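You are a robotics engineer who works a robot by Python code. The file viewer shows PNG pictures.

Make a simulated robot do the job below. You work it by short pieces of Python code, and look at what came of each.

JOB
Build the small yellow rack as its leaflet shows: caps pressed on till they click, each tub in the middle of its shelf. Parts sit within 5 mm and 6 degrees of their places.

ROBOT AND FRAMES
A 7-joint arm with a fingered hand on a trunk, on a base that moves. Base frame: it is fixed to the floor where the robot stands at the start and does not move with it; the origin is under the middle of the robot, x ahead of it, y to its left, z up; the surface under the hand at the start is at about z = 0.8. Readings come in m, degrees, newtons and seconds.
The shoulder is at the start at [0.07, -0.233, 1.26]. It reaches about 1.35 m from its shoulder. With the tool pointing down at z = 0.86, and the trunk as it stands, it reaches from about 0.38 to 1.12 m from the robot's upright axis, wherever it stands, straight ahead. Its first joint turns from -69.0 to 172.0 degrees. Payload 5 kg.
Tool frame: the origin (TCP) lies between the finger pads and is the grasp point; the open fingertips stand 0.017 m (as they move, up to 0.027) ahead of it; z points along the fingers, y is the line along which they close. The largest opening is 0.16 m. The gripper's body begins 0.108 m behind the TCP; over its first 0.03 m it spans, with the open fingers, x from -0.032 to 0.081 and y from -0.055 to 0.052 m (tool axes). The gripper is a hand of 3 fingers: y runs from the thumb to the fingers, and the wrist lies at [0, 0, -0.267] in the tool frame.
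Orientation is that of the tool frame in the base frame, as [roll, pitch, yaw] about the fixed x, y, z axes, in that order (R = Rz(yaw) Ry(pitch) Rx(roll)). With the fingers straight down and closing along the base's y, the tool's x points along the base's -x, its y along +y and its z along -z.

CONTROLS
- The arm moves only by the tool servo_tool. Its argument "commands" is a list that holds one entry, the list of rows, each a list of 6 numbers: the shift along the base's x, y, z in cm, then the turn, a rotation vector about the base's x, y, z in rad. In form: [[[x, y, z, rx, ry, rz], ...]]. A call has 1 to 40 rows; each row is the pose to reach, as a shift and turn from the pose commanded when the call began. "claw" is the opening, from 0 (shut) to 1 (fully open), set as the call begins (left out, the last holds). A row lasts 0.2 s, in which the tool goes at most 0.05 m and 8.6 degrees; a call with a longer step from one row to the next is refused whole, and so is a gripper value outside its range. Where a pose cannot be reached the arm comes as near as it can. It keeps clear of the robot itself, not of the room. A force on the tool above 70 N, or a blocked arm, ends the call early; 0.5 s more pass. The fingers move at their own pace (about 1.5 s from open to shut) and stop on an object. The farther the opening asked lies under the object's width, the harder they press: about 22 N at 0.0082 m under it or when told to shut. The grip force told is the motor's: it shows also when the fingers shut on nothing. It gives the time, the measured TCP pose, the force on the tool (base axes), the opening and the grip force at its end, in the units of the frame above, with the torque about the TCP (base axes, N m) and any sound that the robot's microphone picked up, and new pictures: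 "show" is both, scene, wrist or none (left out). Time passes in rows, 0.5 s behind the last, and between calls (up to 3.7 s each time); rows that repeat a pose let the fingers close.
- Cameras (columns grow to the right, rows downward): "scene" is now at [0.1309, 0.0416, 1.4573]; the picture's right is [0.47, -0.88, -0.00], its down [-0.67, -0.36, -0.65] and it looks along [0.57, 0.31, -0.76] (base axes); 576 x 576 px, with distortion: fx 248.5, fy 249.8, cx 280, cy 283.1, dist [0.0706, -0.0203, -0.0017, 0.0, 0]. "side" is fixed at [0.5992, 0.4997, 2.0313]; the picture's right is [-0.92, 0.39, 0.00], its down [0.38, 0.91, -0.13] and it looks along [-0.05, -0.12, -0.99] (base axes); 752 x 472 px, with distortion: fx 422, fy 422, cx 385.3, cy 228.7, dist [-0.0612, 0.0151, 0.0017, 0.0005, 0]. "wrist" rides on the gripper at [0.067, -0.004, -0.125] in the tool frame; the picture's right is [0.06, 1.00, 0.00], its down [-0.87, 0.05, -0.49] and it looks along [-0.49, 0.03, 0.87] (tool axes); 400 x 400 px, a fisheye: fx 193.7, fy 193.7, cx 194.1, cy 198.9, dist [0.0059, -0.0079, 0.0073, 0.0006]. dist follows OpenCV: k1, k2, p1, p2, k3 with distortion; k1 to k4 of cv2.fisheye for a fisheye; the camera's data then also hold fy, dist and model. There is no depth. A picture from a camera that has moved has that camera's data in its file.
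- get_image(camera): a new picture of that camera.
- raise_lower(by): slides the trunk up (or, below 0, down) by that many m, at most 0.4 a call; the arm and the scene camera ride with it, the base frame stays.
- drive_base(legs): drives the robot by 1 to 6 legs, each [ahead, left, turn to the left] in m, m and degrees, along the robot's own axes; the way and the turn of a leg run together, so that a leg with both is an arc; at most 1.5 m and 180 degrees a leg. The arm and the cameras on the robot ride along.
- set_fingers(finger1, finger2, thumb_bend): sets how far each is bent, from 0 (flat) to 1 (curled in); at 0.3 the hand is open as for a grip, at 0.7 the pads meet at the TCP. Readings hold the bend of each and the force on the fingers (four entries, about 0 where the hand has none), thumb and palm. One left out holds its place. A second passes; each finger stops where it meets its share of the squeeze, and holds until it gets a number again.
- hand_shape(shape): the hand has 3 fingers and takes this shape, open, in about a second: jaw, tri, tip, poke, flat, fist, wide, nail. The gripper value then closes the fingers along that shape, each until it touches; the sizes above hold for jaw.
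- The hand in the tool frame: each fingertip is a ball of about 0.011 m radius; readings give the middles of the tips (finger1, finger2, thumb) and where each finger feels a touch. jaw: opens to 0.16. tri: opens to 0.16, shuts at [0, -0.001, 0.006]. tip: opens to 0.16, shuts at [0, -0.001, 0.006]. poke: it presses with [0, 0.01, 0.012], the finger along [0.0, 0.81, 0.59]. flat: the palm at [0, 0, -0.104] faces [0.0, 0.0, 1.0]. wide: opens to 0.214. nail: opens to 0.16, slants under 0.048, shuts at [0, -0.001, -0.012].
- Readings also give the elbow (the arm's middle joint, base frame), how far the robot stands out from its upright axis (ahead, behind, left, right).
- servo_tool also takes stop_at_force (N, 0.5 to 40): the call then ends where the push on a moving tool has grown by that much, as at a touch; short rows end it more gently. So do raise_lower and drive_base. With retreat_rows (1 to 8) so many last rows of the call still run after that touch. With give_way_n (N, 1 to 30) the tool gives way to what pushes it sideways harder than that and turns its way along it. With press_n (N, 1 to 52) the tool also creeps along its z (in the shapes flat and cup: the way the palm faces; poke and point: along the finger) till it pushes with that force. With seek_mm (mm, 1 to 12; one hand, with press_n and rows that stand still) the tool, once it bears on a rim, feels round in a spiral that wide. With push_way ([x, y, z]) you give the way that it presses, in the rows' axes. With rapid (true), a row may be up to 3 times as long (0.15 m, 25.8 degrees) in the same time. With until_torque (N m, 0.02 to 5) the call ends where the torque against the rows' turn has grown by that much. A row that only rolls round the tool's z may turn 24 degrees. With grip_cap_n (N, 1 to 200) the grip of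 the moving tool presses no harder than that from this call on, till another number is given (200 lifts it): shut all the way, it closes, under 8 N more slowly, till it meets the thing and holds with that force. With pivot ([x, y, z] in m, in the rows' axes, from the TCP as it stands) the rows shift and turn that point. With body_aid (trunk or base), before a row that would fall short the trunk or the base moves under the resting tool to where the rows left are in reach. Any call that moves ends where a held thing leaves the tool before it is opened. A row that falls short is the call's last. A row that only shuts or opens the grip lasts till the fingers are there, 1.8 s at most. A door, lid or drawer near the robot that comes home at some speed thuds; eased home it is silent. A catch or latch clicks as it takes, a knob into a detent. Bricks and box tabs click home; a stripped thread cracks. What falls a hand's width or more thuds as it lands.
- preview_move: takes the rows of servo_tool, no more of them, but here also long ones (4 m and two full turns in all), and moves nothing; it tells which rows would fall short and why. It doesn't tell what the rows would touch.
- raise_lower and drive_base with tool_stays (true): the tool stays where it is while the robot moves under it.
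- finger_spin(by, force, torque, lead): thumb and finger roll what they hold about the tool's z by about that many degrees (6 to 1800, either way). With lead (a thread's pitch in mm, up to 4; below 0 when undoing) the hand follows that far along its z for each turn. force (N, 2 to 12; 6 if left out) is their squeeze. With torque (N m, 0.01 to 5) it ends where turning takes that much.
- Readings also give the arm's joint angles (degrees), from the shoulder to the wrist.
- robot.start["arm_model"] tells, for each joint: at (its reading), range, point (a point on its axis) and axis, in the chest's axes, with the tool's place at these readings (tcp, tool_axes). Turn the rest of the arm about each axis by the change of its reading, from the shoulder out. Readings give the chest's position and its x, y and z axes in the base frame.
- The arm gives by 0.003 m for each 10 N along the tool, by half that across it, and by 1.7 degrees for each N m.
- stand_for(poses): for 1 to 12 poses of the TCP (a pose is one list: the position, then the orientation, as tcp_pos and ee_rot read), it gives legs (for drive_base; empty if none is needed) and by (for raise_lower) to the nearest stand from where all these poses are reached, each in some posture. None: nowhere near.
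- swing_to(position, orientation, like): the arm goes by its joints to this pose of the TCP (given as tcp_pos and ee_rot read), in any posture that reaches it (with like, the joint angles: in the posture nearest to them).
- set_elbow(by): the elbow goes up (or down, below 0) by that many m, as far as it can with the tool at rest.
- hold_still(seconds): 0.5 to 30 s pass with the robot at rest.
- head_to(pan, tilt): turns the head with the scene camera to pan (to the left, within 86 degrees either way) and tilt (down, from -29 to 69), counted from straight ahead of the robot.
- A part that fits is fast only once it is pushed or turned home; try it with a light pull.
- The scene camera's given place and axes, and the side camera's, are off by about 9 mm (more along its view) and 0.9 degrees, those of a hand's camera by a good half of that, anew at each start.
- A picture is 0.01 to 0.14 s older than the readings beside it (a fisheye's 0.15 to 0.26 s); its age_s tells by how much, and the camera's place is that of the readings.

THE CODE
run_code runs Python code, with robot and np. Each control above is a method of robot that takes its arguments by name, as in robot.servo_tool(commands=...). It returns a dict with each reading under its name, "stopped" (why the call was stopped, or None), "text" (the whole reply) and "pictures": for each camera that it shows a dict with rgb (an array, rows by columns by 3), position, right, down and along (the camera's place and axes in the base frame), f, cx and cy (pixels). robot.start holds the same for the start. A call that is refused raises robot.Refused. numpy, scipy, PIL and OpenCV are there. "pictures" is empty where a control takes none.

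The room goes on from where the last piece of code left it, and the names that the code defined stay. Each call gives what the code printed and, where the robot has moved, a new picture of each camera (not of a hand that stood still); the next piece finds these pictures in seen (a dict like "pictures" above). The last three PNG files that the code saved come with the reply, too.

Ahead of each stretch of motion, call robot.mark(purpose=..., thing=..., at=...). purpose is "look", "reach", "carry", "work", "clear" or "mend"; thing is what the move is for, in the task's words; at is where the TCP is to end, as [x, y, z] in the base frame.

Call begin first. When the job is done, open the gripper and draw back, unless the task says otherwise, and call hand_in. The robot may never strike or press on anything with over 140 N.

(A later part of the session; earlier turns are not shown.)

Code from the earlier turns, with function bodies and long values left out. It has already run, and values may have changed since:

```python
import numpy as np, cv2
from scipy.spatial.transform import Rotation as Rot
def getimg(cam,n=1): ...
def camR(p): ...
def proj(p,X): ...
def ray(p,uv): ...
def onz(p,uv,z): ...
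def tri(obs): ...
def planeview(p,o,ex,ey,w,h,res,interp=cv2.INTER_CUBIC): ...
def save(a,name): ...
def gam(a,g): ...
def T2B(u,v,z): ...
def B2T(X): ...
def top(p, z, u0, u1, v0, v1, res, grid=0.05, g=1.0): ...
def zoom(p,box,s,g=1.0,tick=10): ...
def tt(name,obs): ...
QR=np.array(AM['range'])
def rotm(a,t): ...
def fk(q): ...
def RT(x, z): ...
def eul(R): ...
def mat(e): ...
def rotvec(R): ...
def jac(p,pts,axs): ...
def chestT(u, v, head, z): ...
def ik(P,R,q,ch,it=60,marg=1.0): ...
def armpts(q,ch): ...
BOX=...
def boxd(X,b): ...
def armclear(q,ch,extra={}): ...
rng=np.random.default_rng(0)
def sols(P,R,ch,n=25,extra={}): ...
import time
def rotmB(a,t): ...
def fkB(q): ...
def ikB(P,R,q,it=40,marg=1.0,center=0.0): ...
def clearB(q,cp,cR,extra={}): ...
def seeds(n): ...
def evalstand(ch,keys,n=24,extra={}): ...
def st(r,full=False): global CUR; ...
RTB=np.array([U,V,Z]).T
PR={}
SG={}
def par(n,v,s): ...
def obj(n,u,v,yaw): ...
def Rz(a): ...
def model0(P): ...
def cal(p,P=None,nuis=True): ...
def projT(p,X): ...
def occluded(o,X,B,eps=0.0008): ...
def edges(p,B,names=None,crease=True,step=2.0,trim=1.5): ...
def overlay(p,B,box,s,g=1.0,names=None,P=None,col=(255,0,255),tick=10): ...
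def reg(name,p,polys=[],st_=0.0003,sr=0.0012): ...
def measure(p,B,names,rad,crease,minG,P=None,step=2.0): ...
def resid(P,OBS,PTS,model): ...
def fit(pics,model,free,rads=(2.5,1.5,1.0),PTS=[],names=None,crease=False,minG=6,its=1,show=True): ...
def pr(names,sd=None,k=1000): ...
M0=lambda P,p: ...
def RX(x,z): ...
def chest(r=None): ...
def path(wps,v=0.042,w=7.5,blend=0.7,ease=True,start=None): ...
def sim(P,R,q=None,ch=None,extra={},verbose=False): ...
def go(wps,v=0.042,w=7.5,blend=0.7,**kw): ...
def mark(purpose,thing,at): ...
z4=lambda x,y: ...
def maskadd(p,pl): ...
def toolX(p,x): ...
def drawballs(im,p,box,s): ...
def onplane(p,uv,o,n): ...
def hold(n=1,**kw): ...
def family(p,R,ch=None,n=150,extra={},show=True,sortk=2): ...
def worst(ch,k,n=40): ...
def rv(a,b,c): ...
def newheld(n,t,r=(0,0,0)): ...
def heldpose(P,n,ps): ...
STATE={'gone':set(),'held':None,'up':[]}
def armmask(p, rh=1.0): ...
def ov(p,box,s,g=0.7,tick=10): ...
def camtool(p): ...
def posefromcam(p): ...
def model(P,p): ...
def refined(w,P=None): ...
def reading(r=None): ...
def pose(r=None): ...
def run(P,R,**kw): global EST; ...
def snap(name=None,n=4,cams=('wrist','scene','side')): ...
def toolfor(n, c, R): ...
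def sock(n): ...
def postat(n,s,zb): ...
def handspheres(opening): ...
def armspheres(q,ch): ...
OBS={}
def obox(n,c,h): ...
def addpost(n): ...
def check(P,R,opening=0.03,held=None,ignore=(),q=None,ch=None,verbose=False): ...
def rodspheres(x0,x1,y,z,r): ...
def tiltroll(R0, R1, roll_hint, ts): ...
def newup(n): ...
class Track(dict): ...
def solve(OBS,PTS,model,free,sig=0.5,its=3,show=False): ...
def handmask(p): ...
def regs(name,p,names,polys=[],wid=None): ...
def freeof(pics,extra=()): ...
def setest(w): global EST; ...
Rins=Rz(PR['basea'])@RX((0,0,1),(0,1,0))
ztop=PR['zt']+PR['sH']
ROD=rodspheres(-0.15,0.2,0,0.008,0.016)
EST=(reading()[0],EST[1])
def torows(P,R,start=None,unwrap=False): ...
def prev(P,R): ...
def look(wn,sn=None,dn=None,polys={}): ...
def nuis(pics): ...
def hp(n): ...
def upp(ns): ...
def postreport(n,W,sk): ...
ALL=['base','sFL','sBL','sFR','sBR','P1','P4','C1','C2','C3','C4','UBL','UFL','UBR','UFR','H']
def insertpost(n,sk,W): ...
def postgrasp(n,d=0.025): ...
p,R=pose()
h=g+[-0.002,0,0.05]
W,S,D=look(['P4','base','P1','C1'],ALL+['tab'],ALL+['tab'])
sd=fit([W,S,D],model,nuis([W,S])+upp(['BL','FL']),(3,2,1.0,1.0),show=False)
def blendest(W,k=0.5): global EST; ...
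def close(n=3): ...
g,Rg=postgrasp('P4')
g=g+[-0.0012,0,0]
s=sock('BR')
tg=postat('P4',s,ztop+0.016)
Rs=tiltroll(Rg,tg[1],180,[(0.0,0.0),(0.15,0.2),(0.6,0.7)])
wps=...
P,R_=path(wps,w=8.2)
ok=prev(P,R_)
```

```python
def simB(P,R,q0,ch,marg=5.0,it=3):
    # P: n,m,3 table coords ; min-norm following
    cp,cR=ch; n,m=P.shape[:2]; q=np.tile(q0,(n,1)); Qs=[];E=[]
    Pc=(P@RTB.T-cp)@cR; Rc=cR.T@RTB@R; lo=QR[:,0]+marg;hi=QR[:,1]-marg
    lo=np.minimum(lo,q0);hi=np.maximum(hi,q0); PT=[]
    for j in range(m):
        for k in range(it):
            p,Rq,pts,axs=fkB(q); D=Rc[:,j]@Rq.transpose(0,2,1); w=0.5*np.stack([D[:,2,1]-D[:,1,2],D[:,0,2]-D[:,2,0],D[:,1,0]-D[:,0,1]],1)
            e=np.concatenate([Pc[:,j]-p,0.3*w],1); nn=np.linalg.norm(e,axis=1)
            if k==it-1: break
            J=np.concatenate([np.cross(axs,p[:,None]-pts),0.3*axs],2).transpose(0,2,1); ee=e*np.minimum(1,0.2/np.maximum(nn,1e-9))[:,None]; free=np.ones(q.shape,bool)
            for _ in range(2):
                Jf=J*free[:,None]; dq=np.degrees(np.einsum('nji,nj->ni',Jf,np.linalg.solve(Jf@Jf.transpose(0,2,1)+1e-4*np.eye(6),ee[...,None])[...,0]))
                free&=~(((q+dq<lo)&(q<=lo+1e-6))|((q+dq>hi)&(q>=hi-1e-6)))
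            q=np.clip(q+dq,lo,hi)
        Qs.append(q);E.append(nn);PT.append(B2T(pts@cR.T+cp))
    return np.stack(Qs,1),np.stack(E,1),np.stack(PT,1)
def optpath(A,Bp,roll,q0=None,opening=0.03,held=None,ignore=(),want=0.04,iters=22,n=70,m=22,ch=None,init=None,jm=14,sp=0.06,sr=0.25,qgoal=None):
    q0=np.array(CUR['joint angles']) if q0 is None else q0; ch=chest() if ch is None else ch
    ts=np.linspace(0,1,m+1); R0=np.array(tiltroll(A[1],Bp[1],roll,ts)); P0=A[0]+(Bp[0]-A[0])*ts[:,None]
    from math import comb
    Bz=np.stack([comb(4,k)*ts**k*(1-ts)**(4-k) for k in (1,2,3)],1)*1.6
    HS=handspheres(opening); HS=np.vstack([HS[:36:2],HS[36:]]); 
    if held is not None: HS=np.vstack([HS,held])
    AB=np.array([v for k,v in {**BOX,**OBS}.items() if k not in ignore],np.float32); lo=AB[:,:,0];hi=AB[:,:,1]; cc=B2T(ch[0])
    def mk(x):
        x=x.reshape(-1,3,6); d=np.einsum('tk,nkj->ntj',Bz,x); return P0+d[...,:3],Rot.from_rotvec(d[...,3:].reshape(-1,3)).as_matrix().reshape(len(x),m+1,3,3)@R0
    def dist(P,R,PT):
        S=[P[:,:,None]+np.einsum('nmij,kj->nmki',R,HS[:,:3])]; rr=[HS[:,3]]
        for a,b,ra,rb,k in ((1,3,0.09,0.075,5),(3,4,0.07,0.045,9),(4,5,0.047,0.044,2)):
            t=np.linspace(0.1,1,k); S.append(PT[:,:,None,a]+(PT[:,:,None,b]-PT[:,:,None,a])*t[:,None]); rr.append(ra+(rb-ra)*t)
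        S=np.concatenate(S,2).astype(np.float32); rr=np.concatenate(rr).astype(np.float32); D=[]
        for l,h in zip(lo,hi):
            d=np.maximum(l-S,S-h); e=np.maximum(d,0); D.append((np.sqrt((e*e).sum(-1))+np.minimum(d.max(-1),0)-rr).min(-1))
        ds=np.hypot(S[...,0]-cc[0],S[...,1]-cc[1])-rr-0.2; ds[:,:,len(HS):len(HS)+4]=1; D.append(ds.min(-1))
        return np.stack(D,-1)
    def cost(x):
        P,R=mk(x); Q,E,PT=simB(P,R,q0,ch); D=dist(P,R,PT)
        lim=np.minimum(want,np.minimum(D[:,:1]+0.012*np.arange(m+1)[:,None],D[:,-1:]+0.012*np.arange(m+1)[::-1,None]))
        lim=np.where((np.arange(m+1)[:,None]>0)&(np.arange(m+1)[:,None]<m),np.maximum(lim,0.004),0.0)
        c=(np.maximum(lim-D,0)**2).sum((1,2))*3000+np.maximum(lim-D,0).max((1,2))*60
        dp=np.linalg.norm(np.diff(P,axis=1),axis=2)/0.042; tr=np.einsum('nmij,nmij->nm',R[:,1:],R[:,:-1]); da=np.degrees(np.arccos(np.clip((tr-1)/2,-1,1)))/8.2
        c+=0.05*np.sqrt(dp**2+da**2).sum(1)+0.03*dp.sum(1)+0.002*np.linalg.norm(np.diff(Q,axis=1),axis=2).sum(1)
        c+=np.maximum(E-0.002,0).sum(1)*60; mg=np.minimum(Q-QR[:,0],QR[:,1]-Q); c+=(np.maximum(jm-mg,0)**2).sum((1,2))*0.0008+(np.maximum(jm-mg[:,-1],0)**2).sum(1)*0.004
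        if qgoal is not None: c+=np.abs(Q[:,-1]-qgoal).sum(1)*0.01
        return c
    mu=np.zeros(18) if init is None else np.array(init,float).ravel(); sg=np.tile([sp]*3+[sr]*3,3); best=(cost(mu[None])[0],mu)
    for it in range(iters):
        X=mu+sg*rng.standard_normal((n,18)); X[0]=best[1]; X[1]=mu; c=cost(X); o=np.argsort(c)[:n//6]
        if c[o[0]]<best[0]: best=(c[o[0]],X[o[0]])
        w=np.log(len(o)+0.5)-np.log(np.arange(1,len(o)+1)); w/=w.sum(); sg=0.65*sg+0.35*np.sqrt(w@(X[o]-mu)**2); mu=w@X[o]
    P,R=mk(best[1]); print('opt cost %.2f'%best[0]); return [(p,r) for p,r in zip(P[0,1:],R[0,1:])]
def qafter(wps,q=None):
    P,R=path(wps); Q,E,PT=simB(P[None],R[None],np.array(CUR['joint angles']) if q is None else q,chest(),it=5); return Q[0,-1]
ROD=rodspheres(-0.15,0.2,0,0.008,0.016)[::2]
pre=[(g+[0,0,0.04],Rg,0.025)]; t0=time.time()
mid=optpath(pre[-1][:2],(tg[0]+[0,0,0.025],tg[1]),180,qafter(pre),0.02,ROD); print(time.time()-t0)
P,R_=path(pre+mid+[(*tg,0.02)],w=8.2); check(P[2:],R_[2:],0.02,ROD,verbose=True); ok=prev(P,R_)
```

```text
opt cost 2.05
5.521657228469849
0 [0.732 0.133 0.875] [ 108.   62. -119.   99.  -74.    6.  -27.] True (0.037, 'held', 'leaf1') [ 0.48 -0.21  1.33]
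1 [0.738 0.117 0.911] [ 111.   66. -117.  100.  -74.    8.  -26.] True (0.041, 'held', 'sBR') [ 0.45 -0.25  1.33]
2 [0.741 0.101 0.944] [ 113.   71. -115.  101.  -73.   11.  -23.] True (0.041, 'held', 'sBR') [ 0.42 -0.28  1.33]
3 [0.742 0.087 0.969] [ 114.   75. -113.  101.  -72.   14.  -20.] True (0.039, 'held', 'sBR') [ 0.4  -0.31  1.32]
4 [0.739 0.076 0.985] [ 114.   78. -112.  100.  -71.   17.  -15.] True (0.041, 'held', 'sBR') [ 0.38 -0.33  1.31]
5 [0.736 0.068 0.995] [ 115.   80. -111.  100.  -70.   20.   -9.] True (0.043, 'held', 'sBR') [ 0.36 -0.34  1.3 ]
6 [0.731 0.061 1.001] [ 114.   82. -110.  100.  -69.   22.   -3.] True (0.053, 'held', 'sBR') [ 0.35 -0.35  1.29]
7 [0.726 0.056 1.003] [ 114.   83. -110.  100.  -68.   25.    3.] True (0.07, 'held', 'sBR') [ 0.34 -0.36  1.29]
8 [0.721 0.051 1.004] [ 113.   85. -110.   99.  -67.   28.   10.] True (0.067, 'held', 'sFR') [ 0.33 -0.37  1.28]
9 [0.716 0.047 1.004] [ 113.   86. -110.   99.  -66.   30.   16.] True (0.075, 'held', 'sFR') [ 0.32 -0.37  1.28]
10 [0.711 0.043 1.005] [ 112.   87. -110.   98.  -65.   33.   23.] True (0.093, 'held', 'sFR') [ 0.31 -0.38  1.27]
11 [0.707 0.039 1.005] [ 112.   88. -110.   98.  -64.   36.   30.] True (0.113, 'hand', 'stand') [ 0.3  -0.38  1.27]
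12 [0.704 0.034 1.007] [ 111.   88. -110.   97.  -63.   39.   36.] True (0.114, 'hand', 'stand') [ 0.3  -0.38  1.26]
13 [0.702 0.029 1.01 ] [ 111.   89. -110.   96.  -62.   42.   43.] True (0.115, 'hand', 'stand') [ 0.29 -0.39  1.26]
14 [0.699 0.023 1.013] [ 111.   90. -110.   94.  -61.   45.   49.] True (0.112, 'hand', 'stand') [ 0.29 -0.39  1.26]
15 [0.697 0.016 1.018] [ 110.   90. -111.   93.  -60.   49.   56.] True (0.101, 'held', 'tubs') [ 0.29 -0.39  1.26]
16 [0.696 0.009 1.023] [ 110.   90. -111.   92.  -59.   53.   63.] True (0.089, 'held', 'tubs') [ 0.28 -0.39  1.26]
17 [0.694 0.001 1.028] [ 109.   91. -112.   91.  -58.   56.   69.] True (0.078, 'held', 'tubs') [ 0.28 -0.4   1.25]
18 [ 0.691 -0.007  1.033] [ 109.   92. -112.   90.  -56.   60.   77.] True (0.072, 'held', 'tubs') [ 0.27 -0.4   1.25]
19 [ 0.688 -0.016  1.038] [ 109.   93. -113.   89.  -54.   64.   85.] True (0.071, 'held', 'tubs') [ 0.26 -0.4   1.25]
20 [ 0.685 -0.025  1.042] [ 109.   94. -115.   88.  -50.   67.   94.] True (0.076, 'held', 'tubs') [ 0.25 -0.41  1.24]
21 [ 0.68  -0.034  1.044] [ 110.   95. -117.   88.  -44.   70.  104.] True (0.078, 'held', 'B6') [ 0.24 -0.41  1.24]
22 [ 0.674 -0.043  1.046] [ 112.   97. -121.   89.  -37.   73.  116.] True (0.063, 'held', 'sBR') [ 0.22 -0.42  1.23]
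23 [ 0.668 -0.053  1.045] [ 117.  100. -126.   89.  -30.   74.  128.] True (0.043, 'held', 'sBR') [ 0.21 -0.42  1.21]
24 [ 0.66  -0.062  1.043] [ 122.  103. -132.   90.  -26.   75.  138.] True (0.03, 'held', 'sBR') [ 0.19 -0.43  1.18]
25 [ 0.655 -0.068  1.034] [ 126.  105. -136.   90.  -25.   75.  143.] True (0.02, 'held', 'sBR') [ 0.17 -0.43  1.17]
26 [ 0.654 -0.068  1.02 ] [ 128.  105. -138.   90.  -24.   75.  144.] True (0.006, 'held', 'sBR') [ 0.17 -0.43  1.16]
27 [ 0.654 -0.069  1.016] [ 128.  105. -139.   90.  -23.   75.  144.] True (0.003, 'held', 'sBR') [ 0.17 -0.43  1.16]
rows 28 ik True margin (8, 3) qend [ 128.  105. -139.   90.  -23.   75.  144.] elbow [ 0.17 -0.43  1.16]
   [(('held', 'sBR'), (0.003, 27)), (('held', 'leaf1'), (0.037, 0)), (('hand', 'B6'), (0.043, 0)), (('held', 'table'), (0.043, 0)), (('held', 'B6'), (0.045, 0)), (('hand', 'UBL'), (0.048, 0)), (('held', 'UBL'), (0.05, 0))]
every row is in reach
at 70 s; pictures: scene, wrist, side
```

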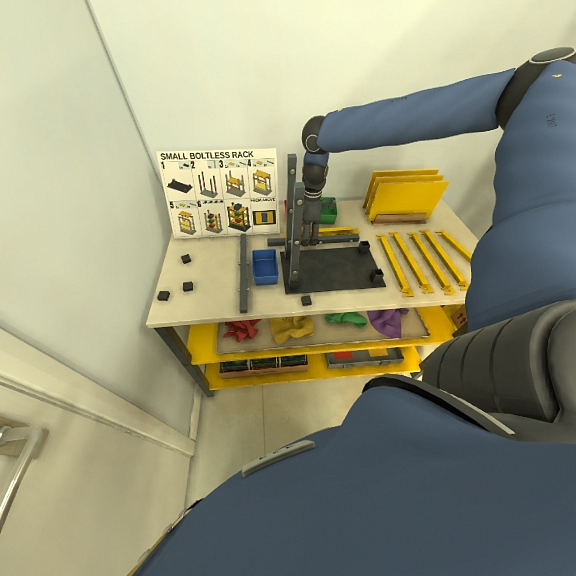

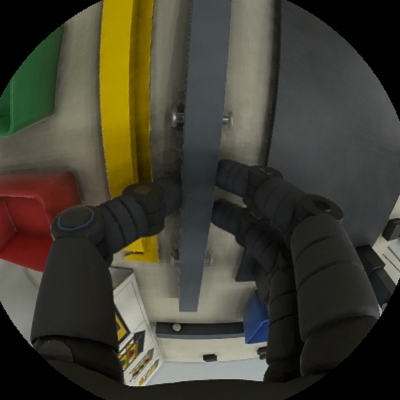

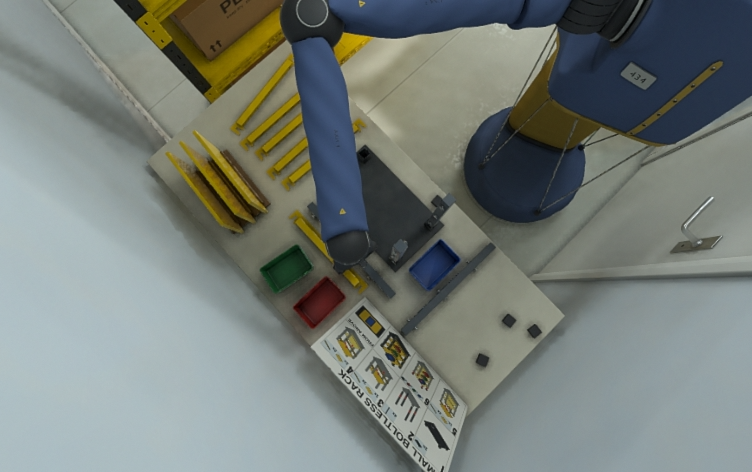

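```python
mark('carry','post',tg[0]-[0,0,0.055]); r=run(P,R_)
W,S,D=look(ALL,ALL+['tab'],ALL+['tab'])
SG['P4h3']=(0.01,0.015)
sd=fit([W,S,D],model,nuis([W,S])+hp('P4')+upp(['BL','FL']),(4,3,2,1.0,1.0),show=False); pr(nuis([W,S])+hp('P4')+upp(['BL','FL']),sd); postreport('P4',W,'BR')
save(np.hstack([ov(W,(130,250,250,360),8,0.6),ov(S,(345,210,385,265),16)]),'a.png'); save(ov(W,(0,0,400,400),3),'b.png'); W23,S23,D23=W,S,D
```

```text
t 77.2 tcpT [ 0.6527 -0.0696  1.016 ] rot [-7.7, -89.1, -60.8] F [ 0.3  0.8 -2.3] M [ 0.   -0.05  0.  ] w 0.0183 g 22.2 q [130.2, 105.7, -139.4, 89.3, -28.3, 75.1, 140.1] chz 1.2632 stopped None
W23_0=0.9±0.4  W23_1=-0.3±0.6  W23_2=-0.4±0.5  W23_3=0.5±1.2  W23_4=0.6±1.2  W23_5=0.3±1.3  S23_0=0.0±0.4  S23_1=0.1±0.4  S23_2=-0.0±0.4  S23_3=-0.2±0.5  S23_4=0.1±0.5  S23_5=0.4±0.6  P4h0=22.4±0.9  P4h1=0.5±0.2  P4h2=9.0±0.4  P4h3=7.1±13.8  P4h4=-12.3±2.2  P4h5=-8.6±1.2  BLtu=-0.2±2.4  BLtv=-3.5±4.4  BLdu=-0.2±0.7  BLdv=-0.7±0.6  BLdz=0.2±0.8  FLtu=0.2±2.0  FLtv=0.2±2.4  FLdu=0.3±0.5  FLdv=0.5±0.5  FLdz=0.4±0.7
tool [ 0.6538 -0.0695  1.0159] rd [ 0.6527 -0.0696  1.016 ] est [ 0.654  -0.0685  1.0164]
foot-socket [ 1.3862 -0.5966] above 12.922380845902284 axis [-0.0054 -0.0021  1.    ] yaw 0.01634404877793063
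at 77 s; pictures: scene, wrist, side, a.png, b.png
```

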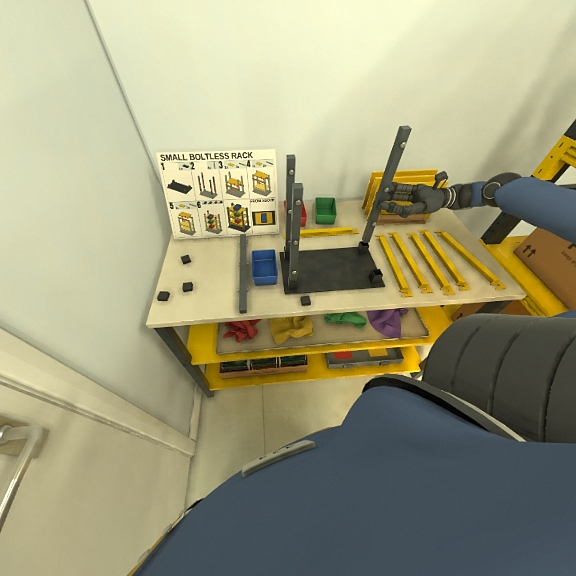

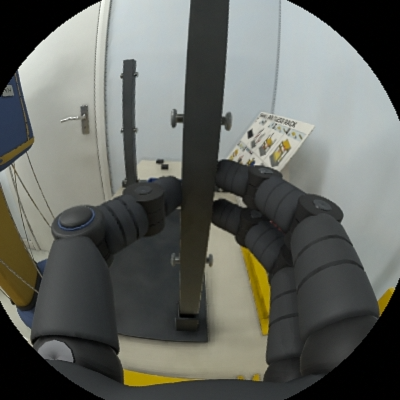

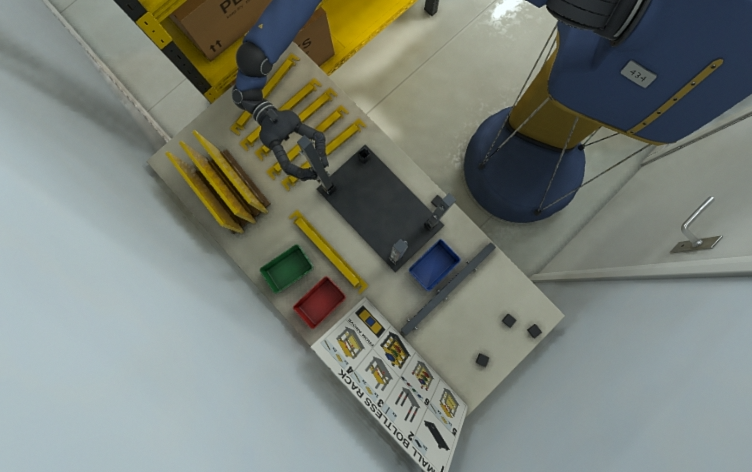

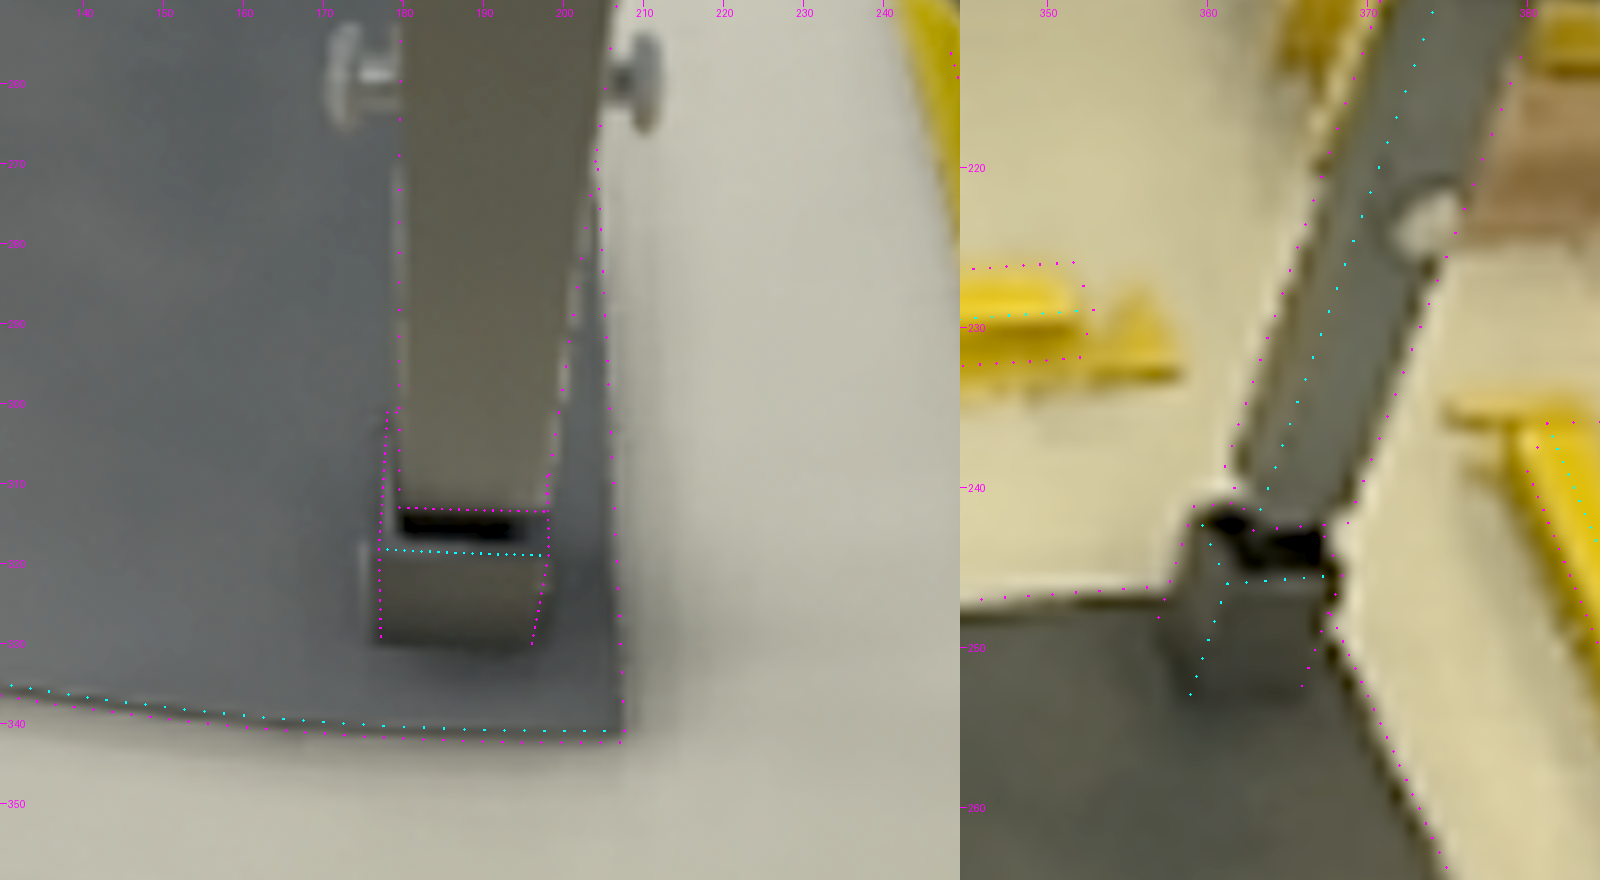

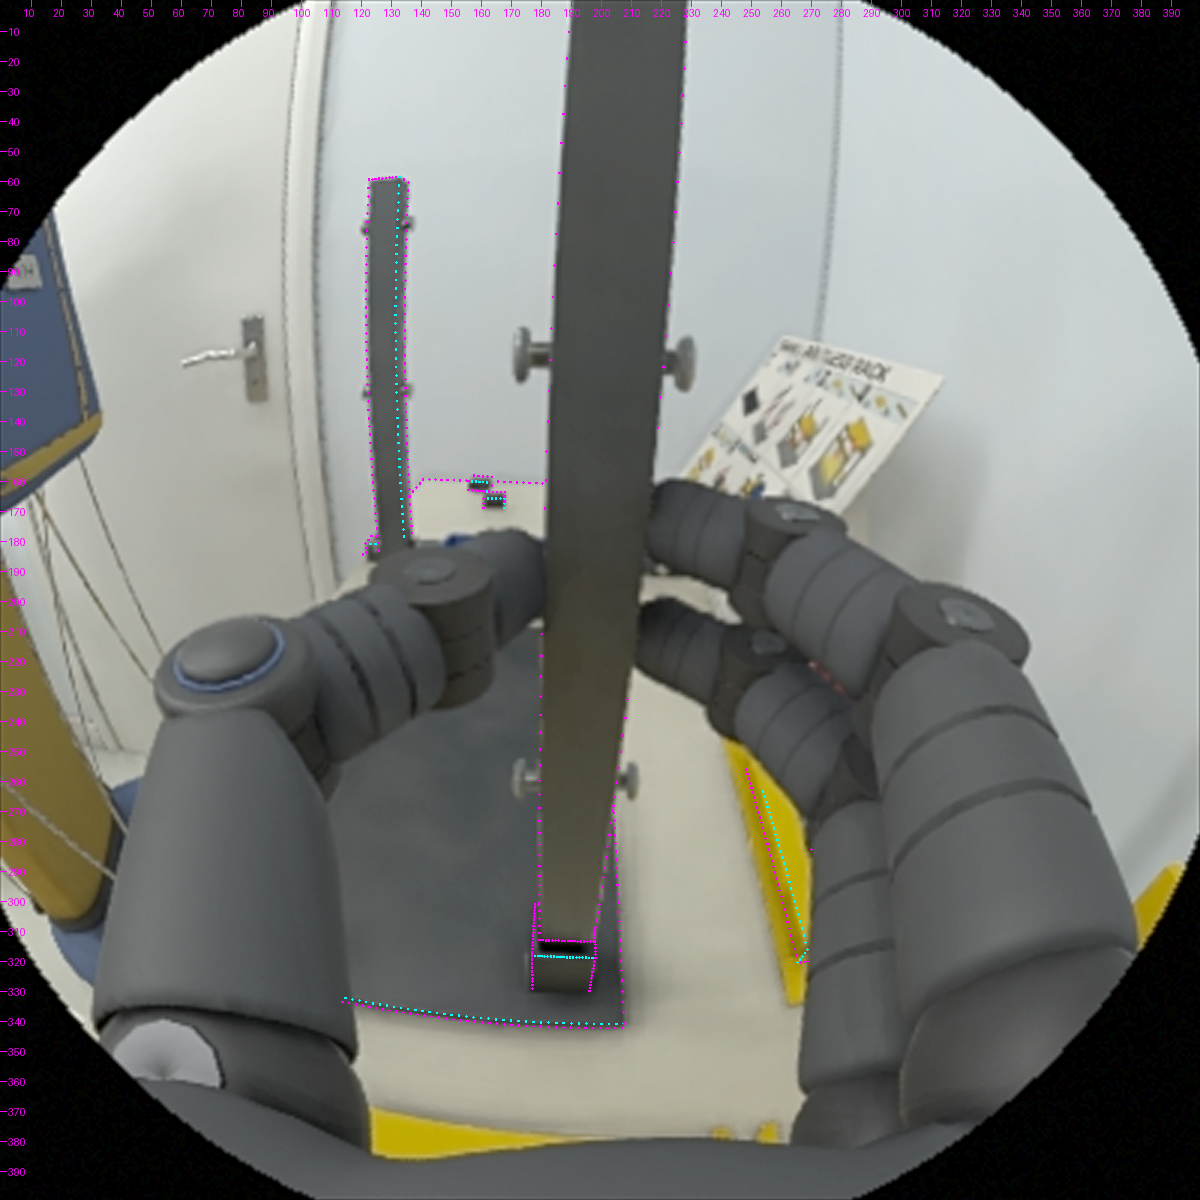

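```python
r=insertpost('P4','BR',W)
```

```text
t 80.5 tcpT [ 0.6514 -0.0695  0.9676] rot [-30.3, -89.3, -39.1] F [ 0.7 -0.1 -3. ] M [-0.01 -0.06 -0.02] w 0.0182 g 21.8 q [118.6, 101.7, -144.0, 88.6, 7.3, 75.7, 160.8] chz 1.2619 stopped None
   reading-est [-0.0019 -0.001   0.0106] 0.35
foot z 0.8106428479358152
at 80 s; pictures: scene, wrist, side
```

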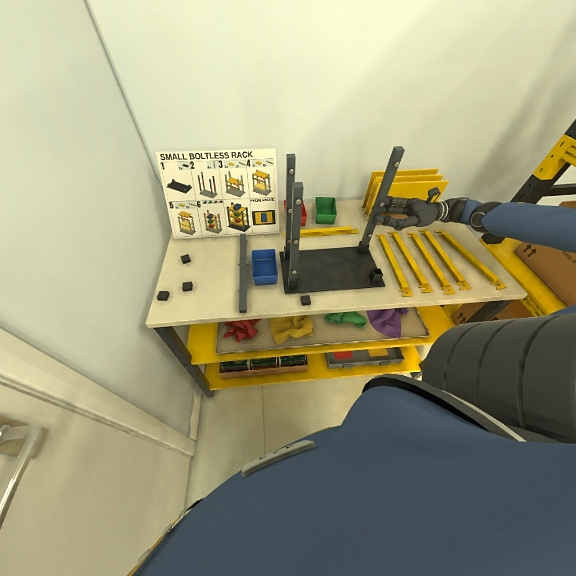

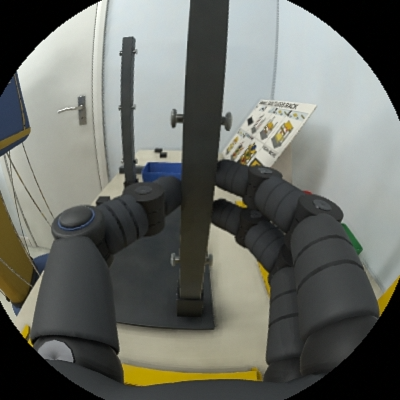

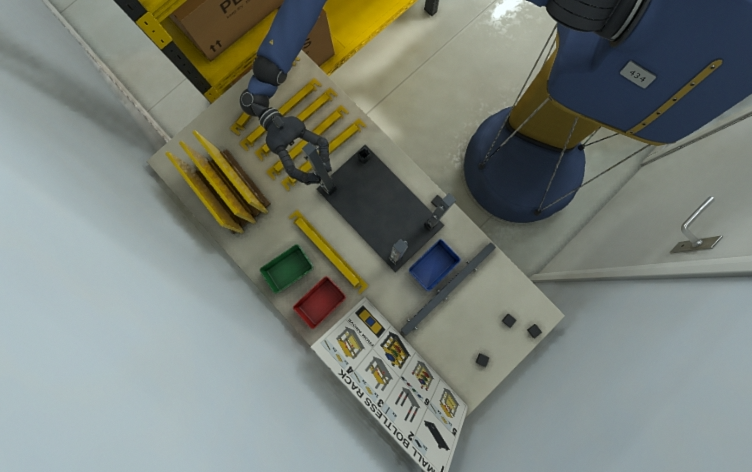

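```python
print(CUR['text']); Wn=getimg('wrist',1); print(posefromcam(Wn)[0])
print(robot.preview_move(commands=[[[0,0,0,0,0,0]]])['text']); print(robot.preview_move(commands=[[[0,0,-0.5,0,0,0]]])['text'])
```

```text
time_s: 80.5
tcp_pos: [0.6336, 0.1663, 0.9676]
ee_rot: [-30.3, -89.3, -39.1]
wrist_force: [0.7, 0.2, -3.0]
torque: [0.01, -0.06, -0.02]
width: 0.0182
grip_force: 21.8
shape: jaw
bend: [0.66, 0.66, 0.66]
finger forces: [10.4, 10.6, 0.0, 0.1, 20.4, 0.0]
fingertips: [[0.0149, 0.0184, 0.0052], [-0.0148, 0.0194, 0.0061], [-0.0002, -0.0203, 0.0043]]
touch: [[0.0153, 0.0113, 0.0061], [-0.0155, 0.0113, 0.0064], [0.0003, -0.0109, 0.0053]]
joint angles: [118.6, 101.7, -144.0, 88.6, 7.3, 75.7, 160.8]
elbow: [0.3236, -0.3302, 1.1911]
out of reach, approached as far as the arm can: row 11 (row 11: joint 3 at its end (1 is at the shoulder); short by 0.005 m and 0.0 degrees)
joints allow a turn about the tool's z of: [30.0, -360.0]
trunk travel left (down, up): [-0.653, 0.287]
robot x, y, heading: [-0.2451, 0.22, 45.7]
stands out: [0.622, 0.28, 0.28, 0.964]
chest position: [-0.2377, 0.2132, 1.2619]
chest axes: [[0.698, 0.7161, -0.0016], [-0.7161, 0.698, 0.0071], [0.0062, -0.0038, 1.0]]
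head pan, tilt: [-30.0, 50.0]
[ 0.6522 -0.0691  0.9668]
every row is in reach
fingertips at the last pose, as now bent (base frame): [[0.649, 0.178, 0.983], [0.649, 0.178, 0.953], [0.613, 0.163, 0.968]]
every row is in reach
fingertips at the last pose, as now bent (base frame): [[0.649, 0.178, 0.978], [0.649, 0.178, 0.948], [0.613, 0.163, 0.963]]
at 80 s; pictures: scene, wrist, side
```

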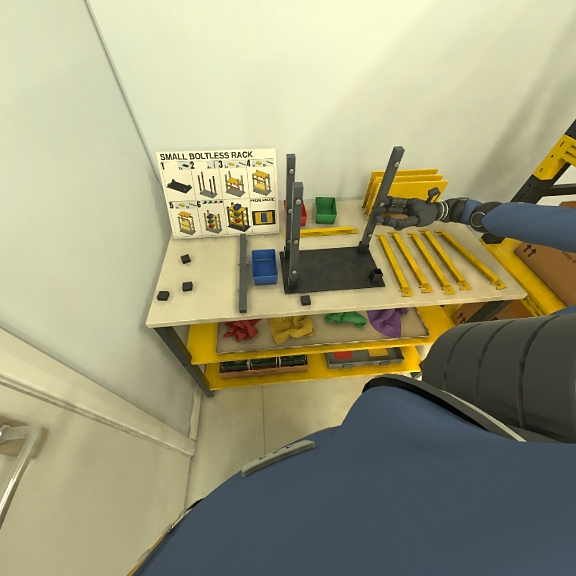

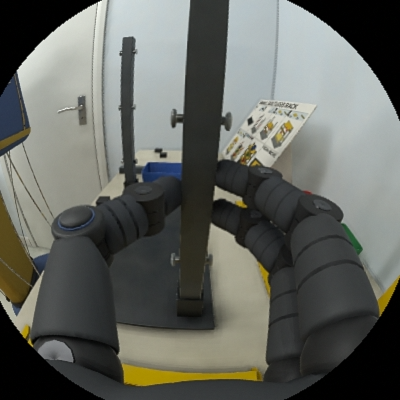

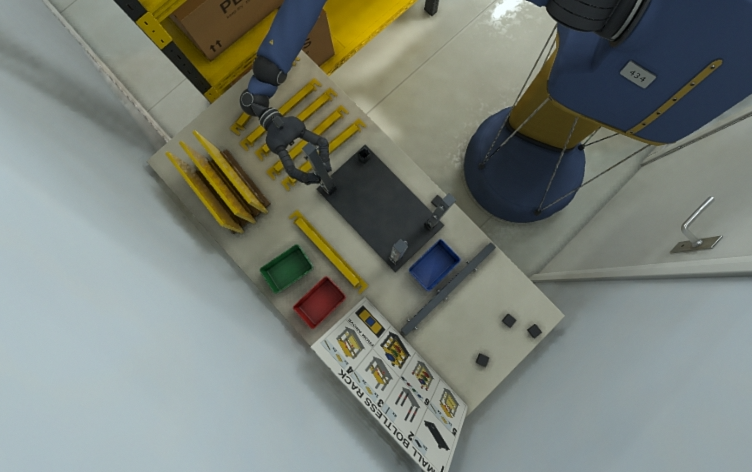

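```python
def run(P,R,**kw):
    global EST
    rows=torows(P,R); assert len(rows)<=40,len(rows)
    r=st(robot.servo_tool(commands=[rows],**kw)); short=[l for l in r['text'].split('\n') if 'out of reach' in l]
    if short: print('   !!',short); EST=reading()
    elif r['stopped'] or kw.get('press_n') or kw.get('give_way_n'): EST=(reading()[0],R[-1] if not kw.get('give_way_n') and np.allclose(R[0],R[-1],atol=0.01) else reading()[1])
    else:
        EST=(P[-1].copy(),R[-1].copy()); d=reading()[0]-EST[0]; a=np.degrees(np.linalg.norm(rotvec(reading()[1]@EST[1].T)))
        if np.linalg.norm(d)>0.003 or a>0.6: print('   reading-est',d.round(4),a.round(2))
    for l in r['text'].split('\n'):
        if any(k in l for k in('click','sound','thud','heard','crack')): print('   >>',l)
    return r
mark('work','post',reading()[0]-[0,0,0.003])
r=st(robot.raise_lower(by=-0.008,stop_at_force=6)); EST=reading()
c,Rh=heldpose(PR,'P4',reading()); print('foot z',(c-Rh[:,0]*PR['pL']/2)[2])
```

```text
t 81.6 tcpT [ 0.6518 -0.07    0.9651] rot [-28.0, -89.3, -41.3] F [ 0.4 -0.1 -0.3] M [-0.03 -0.02 -0.04] w 0.0182 g 21.7 q [118.6, 101.6, -144.0, 88.5, 7.7, 75.8, 161.2] chz 1.2579 stopped the force on the tool changed by as much as was asked; the commanded pose is now the measured one
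foot z 0.8081453514157009
at 82 s; pictures: scene, wrist, side
```

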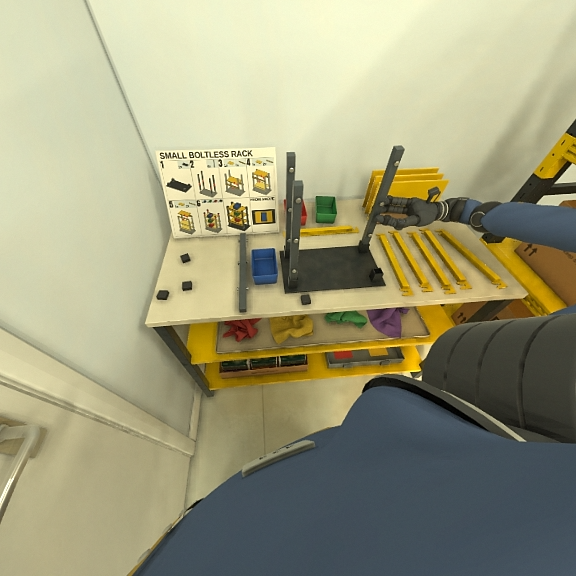

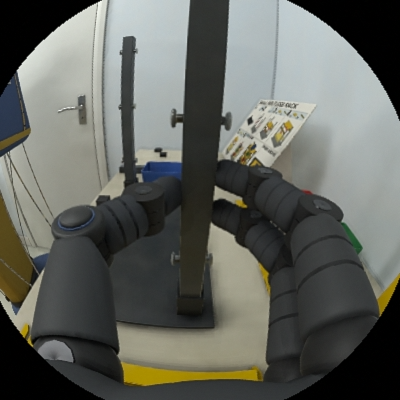

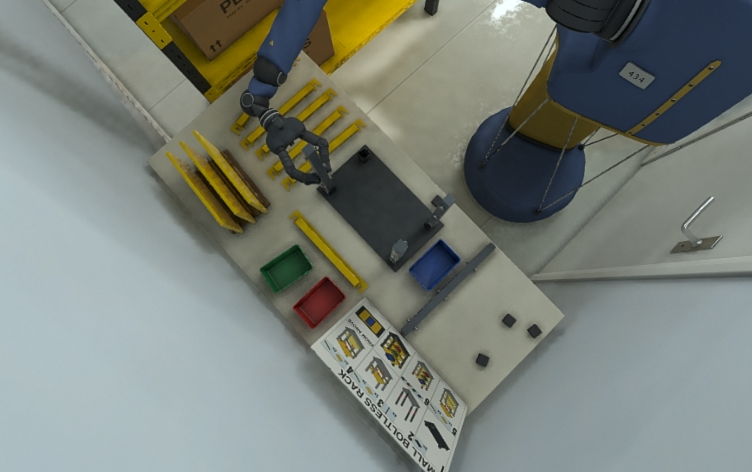

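```python
addpost('BR'); g,Rg=postgrasp('P1',-0.082); print(g)
def fam(p,R,dz=0,opening=0.03,ch=None,ignore=(),n=120,top=40):
    ch=chest() if ch is None else ch; ch=(ch[0]+[0,0,dz],ch[1]); AB={k:v for k,v in {**BOX,**OBS}.items() if k not in ignore}
    out=[]
    for q,c,nm,m,el in family(p,R,ch,n,show=False):
        S=armspheres(q,ch); d=min((round(float((boxd(S[:,:3],b)-S[:,3]).min()),3),k) for k,b in AB.items()); out.append((q,d,m,el))
    for q,d,m,el in out[-top:]: print('  ',q.round(0),d,'m',round(m),el.round(2))
    return out
for dz in (0,0.12): print(dz); fam(g,Rg,dz)
s=sock('FR')
for dz in (0,0.12): print('ins',dz); fam(np.array([s[0],s[1]-0.008,1.07]),Rins,dz)
```

```text
[0.6819 0.3881 0.8209]
0
   [  88.   41.  -96.   94.  -83.   -2. -103.] (-0.02, 'UBL') m 1 [ 0.56 -0.02  1.23]
   [  96.   39. -110.   95.  -74.    3. -100.] (0.004, 'UBL') m 10 [ 0.56 -0.01  1.29]
   [ 103.   37. -120.   96.  -67.    8.  -98.] (0.02, 'UBL') m 17 [0.56 0.01 1.34]
   [ 109.   33. -132.   97.  -58.   12.  -94.] (0.039, 'UBL') m 15 [0.56 0.04 1.39]
   [ 115.   28. -144.   98.  -47.   16.  -90.] (0.057, 'UBL') m 3 [0.54 0.07 1.44]
0.12
   [  72.   39.  -85.   87.  -83.  -14. -109.] (-0.02, 'UBL') m 1 [ 0.55 -0.01  1.24]
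   [  78.   39.  -95.   88.  -77.   -9. -107.] (-0.003, 'UBL') m 7 [ 0.56 -0.01  1.28]
   [  84.   38. -105.   89.  -72.   -5. -105.] (0.011, 'UBL') m 12 [0.56 0.   1.32]
   [  91.   36. -116.   90.  -65.    0. -102.] (0.028, 'UBL') m 19 [0.57 0.02 1.36]
   [ 100.   31. -134.   92.  -51.    7.  -95.] (0.057, 'UBL') m 13 [0.57 0.06 1.44]
   [ 105.   27. -144.   93.  -43.   11.  -91.] (0.069, 'UBL') m 3 [0.57 0.1  1.48]
   [106. -22. 146.  93.  39.  12. -45.] (0.096, 'UBL') m 1 [0.4  0.49 1.49]
ins 0
   [ 150.  127. -122.  103.  -83.   59.  122.] (0.137, 'big') m 1 [ 0.08 -0.38  0.97]
   [-30.  53.  58. 103. -83.  59. 122.] (0.137, 'big') m 1 [ 0.08 -0.38  0.97]
   [-41.  56.  59. 105. -71.  63. 125.] (0.109, 'big') m 13 [ 0.06 -0.41  1.02]
   [-49.  58.  61. 106. -60.  66. 130.] (0.091, 'big') m 17 [ 0.04 -0.43  1.06]
   [-57.  59.  62. 107. -51.  68. 134.] (0.08, 'big') m 9 [ 0.04 -0.44  1.1 ]
   [ 121.  120. -117.  107.  -47.   69.  135.] (0.076, 'big') m 27 [ 0.03 -0.44  1.11]
   [-64.  61.  64. 108. -41.  70. 139.] (0.071, 'big') m 2 [ 0.03 -0.45  1.13]
   [ 106.  118. -114.  108.  -27.   71.  146.] (0.062, 'big') m 26 [ 0.03 -0.46  1.17]
   [ 100.  117. -112.  109.  -17.   72.  151.] (0.059, 'big') m 21 [ 0.03 -0.46  1.2 ]
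   [  92.  116. -110.  109.   -6.   72.  156.] (0.057, 'big') m 16 [ 0.04 -0.46  1.23]
   [  85.  115. -108.  109.    4.   72.  162.] (0.057, 'big') m 10 [ 0.05 -0.46  1.26]
   [  79.  114. -106.  109.   13.   72.  166.] (0.058, 'big') m 6 [ 0.06 -0.46  1.28]
   [  34.  110.  -85.  106.   59.   66. -171.] (0.091, 'big') m 1 [ 0.16 -0.43  1.38]
   [  25.  110.  -80.  105.   66.   65. -168.] (0.102, 'big') m 4 [ 0.19 -0.42  1.4 ]
   [  14.  110.  -74.  105.   74.   63. -165.] (0.116, 'big') m 7 [ 0.21 -0.4   1.41]
   [   5.  111.  -69.  104.   79.   60. -164.] (0.13, 'big') m 5 [ 0.24 -0.39  1.42]
ins 0.12
   [-33.  53.  47.  97. -83.  59. 106.] (0.137, 'big') m 1 [ 0.07 -0.38  1.09]
   [ 147.  127. -133.   97.  -83.   59.  106.] (0.136, 'big') m 1 [ 0.07 -0.38  1.09]
   [-39.  56.  46.  98. -74.  63. 109.] (0.115, 'big') m 10 [ 0.06 -0.4   1.13]
   [ 133.  121. -133.   99.  -62.   66.  115.] (0.096, 'big') m 14 [ 0.06 -0.42  1.17]
   [-51.  60.  47. 100. -56.  68. 117.] (0.089, 'big') m 15 [ 0.06 -0.43  1.19]
   [-62.  63.  49. 102. -40.  70. 126.] (0.074, 'big') m 4 [ 0.06 -0.45  1.24]
   [ 110.  115. -130.  102.  -25.   72.  134.] (0.066, 'big') m 17 [ 0.06 -0.45  1.28]
   [ 104.  113. -128.  103.  -15.   72.  140.] (0.063, 'big') m 19 [ 0.07 -0.46  1.3 ]
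   [  97.  111. -127.  103.   -4.   73.  146.] (0.062, 'big') m 20 [ 0.08 -0.46  1.33]
   [  87.  109. -124.  103.   13.   72.  156.] (0.063, 'big') m 16 [ 0.1  -0.46  1.36]
   [  80.  107. -121.  103.   22.   72.  161.] (0.066, 'big') m 11 [ 0.12 -0.45  1.38]
   [  72.  105. -118.  102.   32.   71.  166.] (0.07, 'big') m 6 [ 0.14 -0.45  1.39]
   [  -8.  102.  -61.   97.   78.   61. -171.] (0.126, 'big') m 1 [ 0.27 -0.39  1.45]
   [ -19.  103.  -54.   97.   82.   59. -169.] (0.137, 'big') m 2 [ 0.29 -0.38  1.46]
at 82 s; pictures: none, as the robot has not moved
```

```python
p,R=pose(); h=g+[0,0,0.075]
pre=[(p+[0,-0.05,0.02],R)]
mid=optpath(pre[0],(h,Rg),-270,qafter(pre),0.04,iters=35,n=80,m=28,init=[[-0.15,0,0.1,0,0,0],[-0.3,0.0,0.1,0,0,0],[-0.15,0.12,0.1,0,0,0]],want=0.045)
P,R_=path(pre+mid,w=8.3); check(P[1:],R_[1:],0.04,verbose=True); ok=prev(P[:40],R_[:40])
```

```text
opt cost 3.64
0 [ 0.65  -0.105  0.981] [ 115.  103. -139.   86.    6.   79.  161.] True (0.018, 'hand', 'UBR') [ 0.18 -0.44  1.18]
1 [ 0.637 -0.13   1.006] [ 112.  105. -133.   87.    7.   81.  159.] True (0.042, 'hand', 'UBR') [ 0.15 -0.44  1.18]
2 [ 0.615 -0.139  1.038] [ 109.  109. -128.   90.    9.   81.  156.] True (0.052, 'hand', 'UBR') [ 0.12 -0.45  1.18]
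3 [ 0.591 -0.137  1.071] [ 108.  111. -124.   94.   11.   81.  153.] True (0.05, 'hand', 'UBR') [ 0.09 -0.45  1.18]
4 [ 0.567 -0.124  1.102] [ 106.  113. -121.   98.   13.   82.  151.] True (0.046, 'hand', 'UBR') [ 0.07 -0.46  1.18]
5 [ 0.546 -0.104  1.132] [ 105.  114. -118.  101.   15.   82.  148.] True (0.047, 'hand', 'UBR') [ 0.07 -0.46  1.18]
6 [ 0.526 -0.078  1.158] [ 105.  114. -116.  105.   17.   82.  145.] True (0.05, 'hand', 'UBR') [ 0.07 -0.46  1.19]
7 [ 0.509 -0.048  1.183] [ 104.  113. -115.  108.   19.   81.  142.] True (0.063, 'arm', 'big') [ 0.07 -0.46  1.19]
8 [ 0.494 -0.016  1.205] [ 104.  112. -113.  111.   20.   81.  138.] True (0.064, 'arm', 'big') [ 0.09 -0.46  1.2 ]
9 [0.482 0.018 1.225] [ 102.  109. -111.  114.   22.   80.  133.] True (0.066, 'arm', 'big') [ 0.11 -0.45  1.21]
10 [0.471 0.053 1.243] [ 100.  107. -108.  116.   22.   78.  126.] True (0.07, 'arm', 'big') [ 0.13 -0.45  1.22]
11 [0.463 0.088 1.259] [  98.  103. -104.  118.   20.   77.  118.] True (0.058, 'arm', 'UBR') [ 0.16 -0.44  1.23]
12 [0.458 0.122 1.271] [ 96. 100. -99. 119.  17.  77. 109.] True (0.048, 'arm', 'UBR') [ 0.19 -0.43  1.24]
13 [0.456 0.153 1.28 ] [ 94.  97. -95. 119.  11.  76.  99.] True (0.055, 'arm', 'UBR') [ 0.22 -0.42  1.25]
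14 [0.456 0.183 1.286] [ 94.  93. -91. 119.   4.  75.  87.] True (0.068, 'hand', 'UFL') [ 0.26 -0.41  1.25]
15 [0.457 0.21  1.289] [ 94.  90. -88. 118.  -5.  75.  75.] True (0.055, 'hand', 'UFL') [ 0.29 -0.39  1.26]
16 [0.461 0.235 1.29 ] [ 96.  86. -87. 117. -15.  74.  62.] True (0.054, 'hand', 'UFL') [ 0.32 -0.37  1.26]
17 [0.467 0.257 1.287] [ 99.  82. -87. 116. -25.  74.  48.] True (0.06, 'hand', 'UFL') [ 0.35 -0.35  1.27]
18 [0.474 0.277 1.282] [103.  78. -89. 114. -35.  73.  34.] True (0.07, 'hand', 'UFL') [ 0.38 -0.33  1.29]
19 [0.482 0.296 1.275] [108.  74. -92. 112. -43.  71.  20.] True (0.085, 'hand', 'UFL') [ 0.4  -0.31  1.31]
20 [0.492 0.312 1.264] [112.  70. -96. 110. -51.  70.   8.] True (0.088, 'hand', 'UFL') [ 0.42 -0.28  1.33]
21 [0.503 0.326 1.251] [ 116.   66. -100.  108.  -56.   68.   -4.] True (0.084, 'hand', 'UBL') [ 0.44 -0.26  1.36]
22 [0.515 0.339 1.235] [ 119.   63. -104.  107.  -60.   65.  -15.] True (0.071, 'hand', 'UBL') [ 0.45 -0.23  1.39]
23 [0.528 0.349 1.217] [ 121.   59. -108.  105.  -63.   63.  -25.] True (0.06, 'hand', 'UBL') [ 0.46 -0.2   1.41]
24 [0.542 0.359 1.195] [ 123.   56. -111.  104.  -65.   60.  -35.] True (0.053, 'hand', 'UBL') [ 0.47 -0.18  1.43]
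25 [0.557 0.366 1.171] [ 124.   52. -114.  103.  -67.   56.  -43.] True (0.049, 'hand', 'UBL') [ 0.48 -0.15  1.45]
26 [0.572 0.372 1.144] [ 125.   49. -117.  102.  -67.   52.  -51.] True (0.05, 'hand', 'UBL') [ 0.48 -0.13  1.46]
27 [0.588 0.377 1.115] [ 125.   47. -120.  102.  -67.   48.  -58.] True (0.059, 'hand', 'UBL') [ 0.49 -0.11  1.47]
28 [0.604 0.381 1.083] [ 124.   44. -123.  101.  -66.   43.  -64.] True (0.066, 'hand', 'UBL') [ 0.5  -0.08  1.48]
29 [0.62  0.384 1.048] [ 123.   41. -125.  101.  -65.   38.  -71.] True (0.068, 'hand', 'UBL') [ 0.5  -0.06  1.48]
30 [0.637 0.386 1.011] [ 122.   39. -128.  101.  -64.   33.  -77.] True (0.071, 'hand', 'UBL') [ 0.51 -0.03  1.48]
31 [0.653 0.387 0.972] [ 121.   37. -130.  100.  -62.   28.  -82.] True (0.074, 'hand', 'UBL') [ 0.52 -0.01  1.47]
32 [0.668 0.388 0.934] [ 119.   35. -132.  100.  -60.   23.  -88.] True (0.066, 'hand', 'Tb') [0.53 0.01 1.46]
33 [0.679 0.388 0.904] [ 117.   33. -134.   99.  -59.   19.  -92.] True (0.038, 'hand', 'Tb') [0.53 0.03 1.45]
34 [0.682 0.388 0.896] [ 117.   33. -134.   99.  -59.   18.  -93.] True (0.032, 'hand', 'Tb') [0.54 0.03 1.45]
rows 35 ik True margin (8, 3) qend [ 117.   33. -134.   99.  -59.   18.  -93.] elbow [0.54 0.03 1.45]
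   [(('hand', 'UBR'), (0.018, 0)), (('hand', 'Tb'), (0.032, 34)), (('arm', 'UBR'), (0.048, 12)), (('hand', 'UBL'), (0.049, 25)), (('hand', 'UFL'), (0.054, 16))]
every row is in reach
at 82 s; pictures: scene, wrist, side
```

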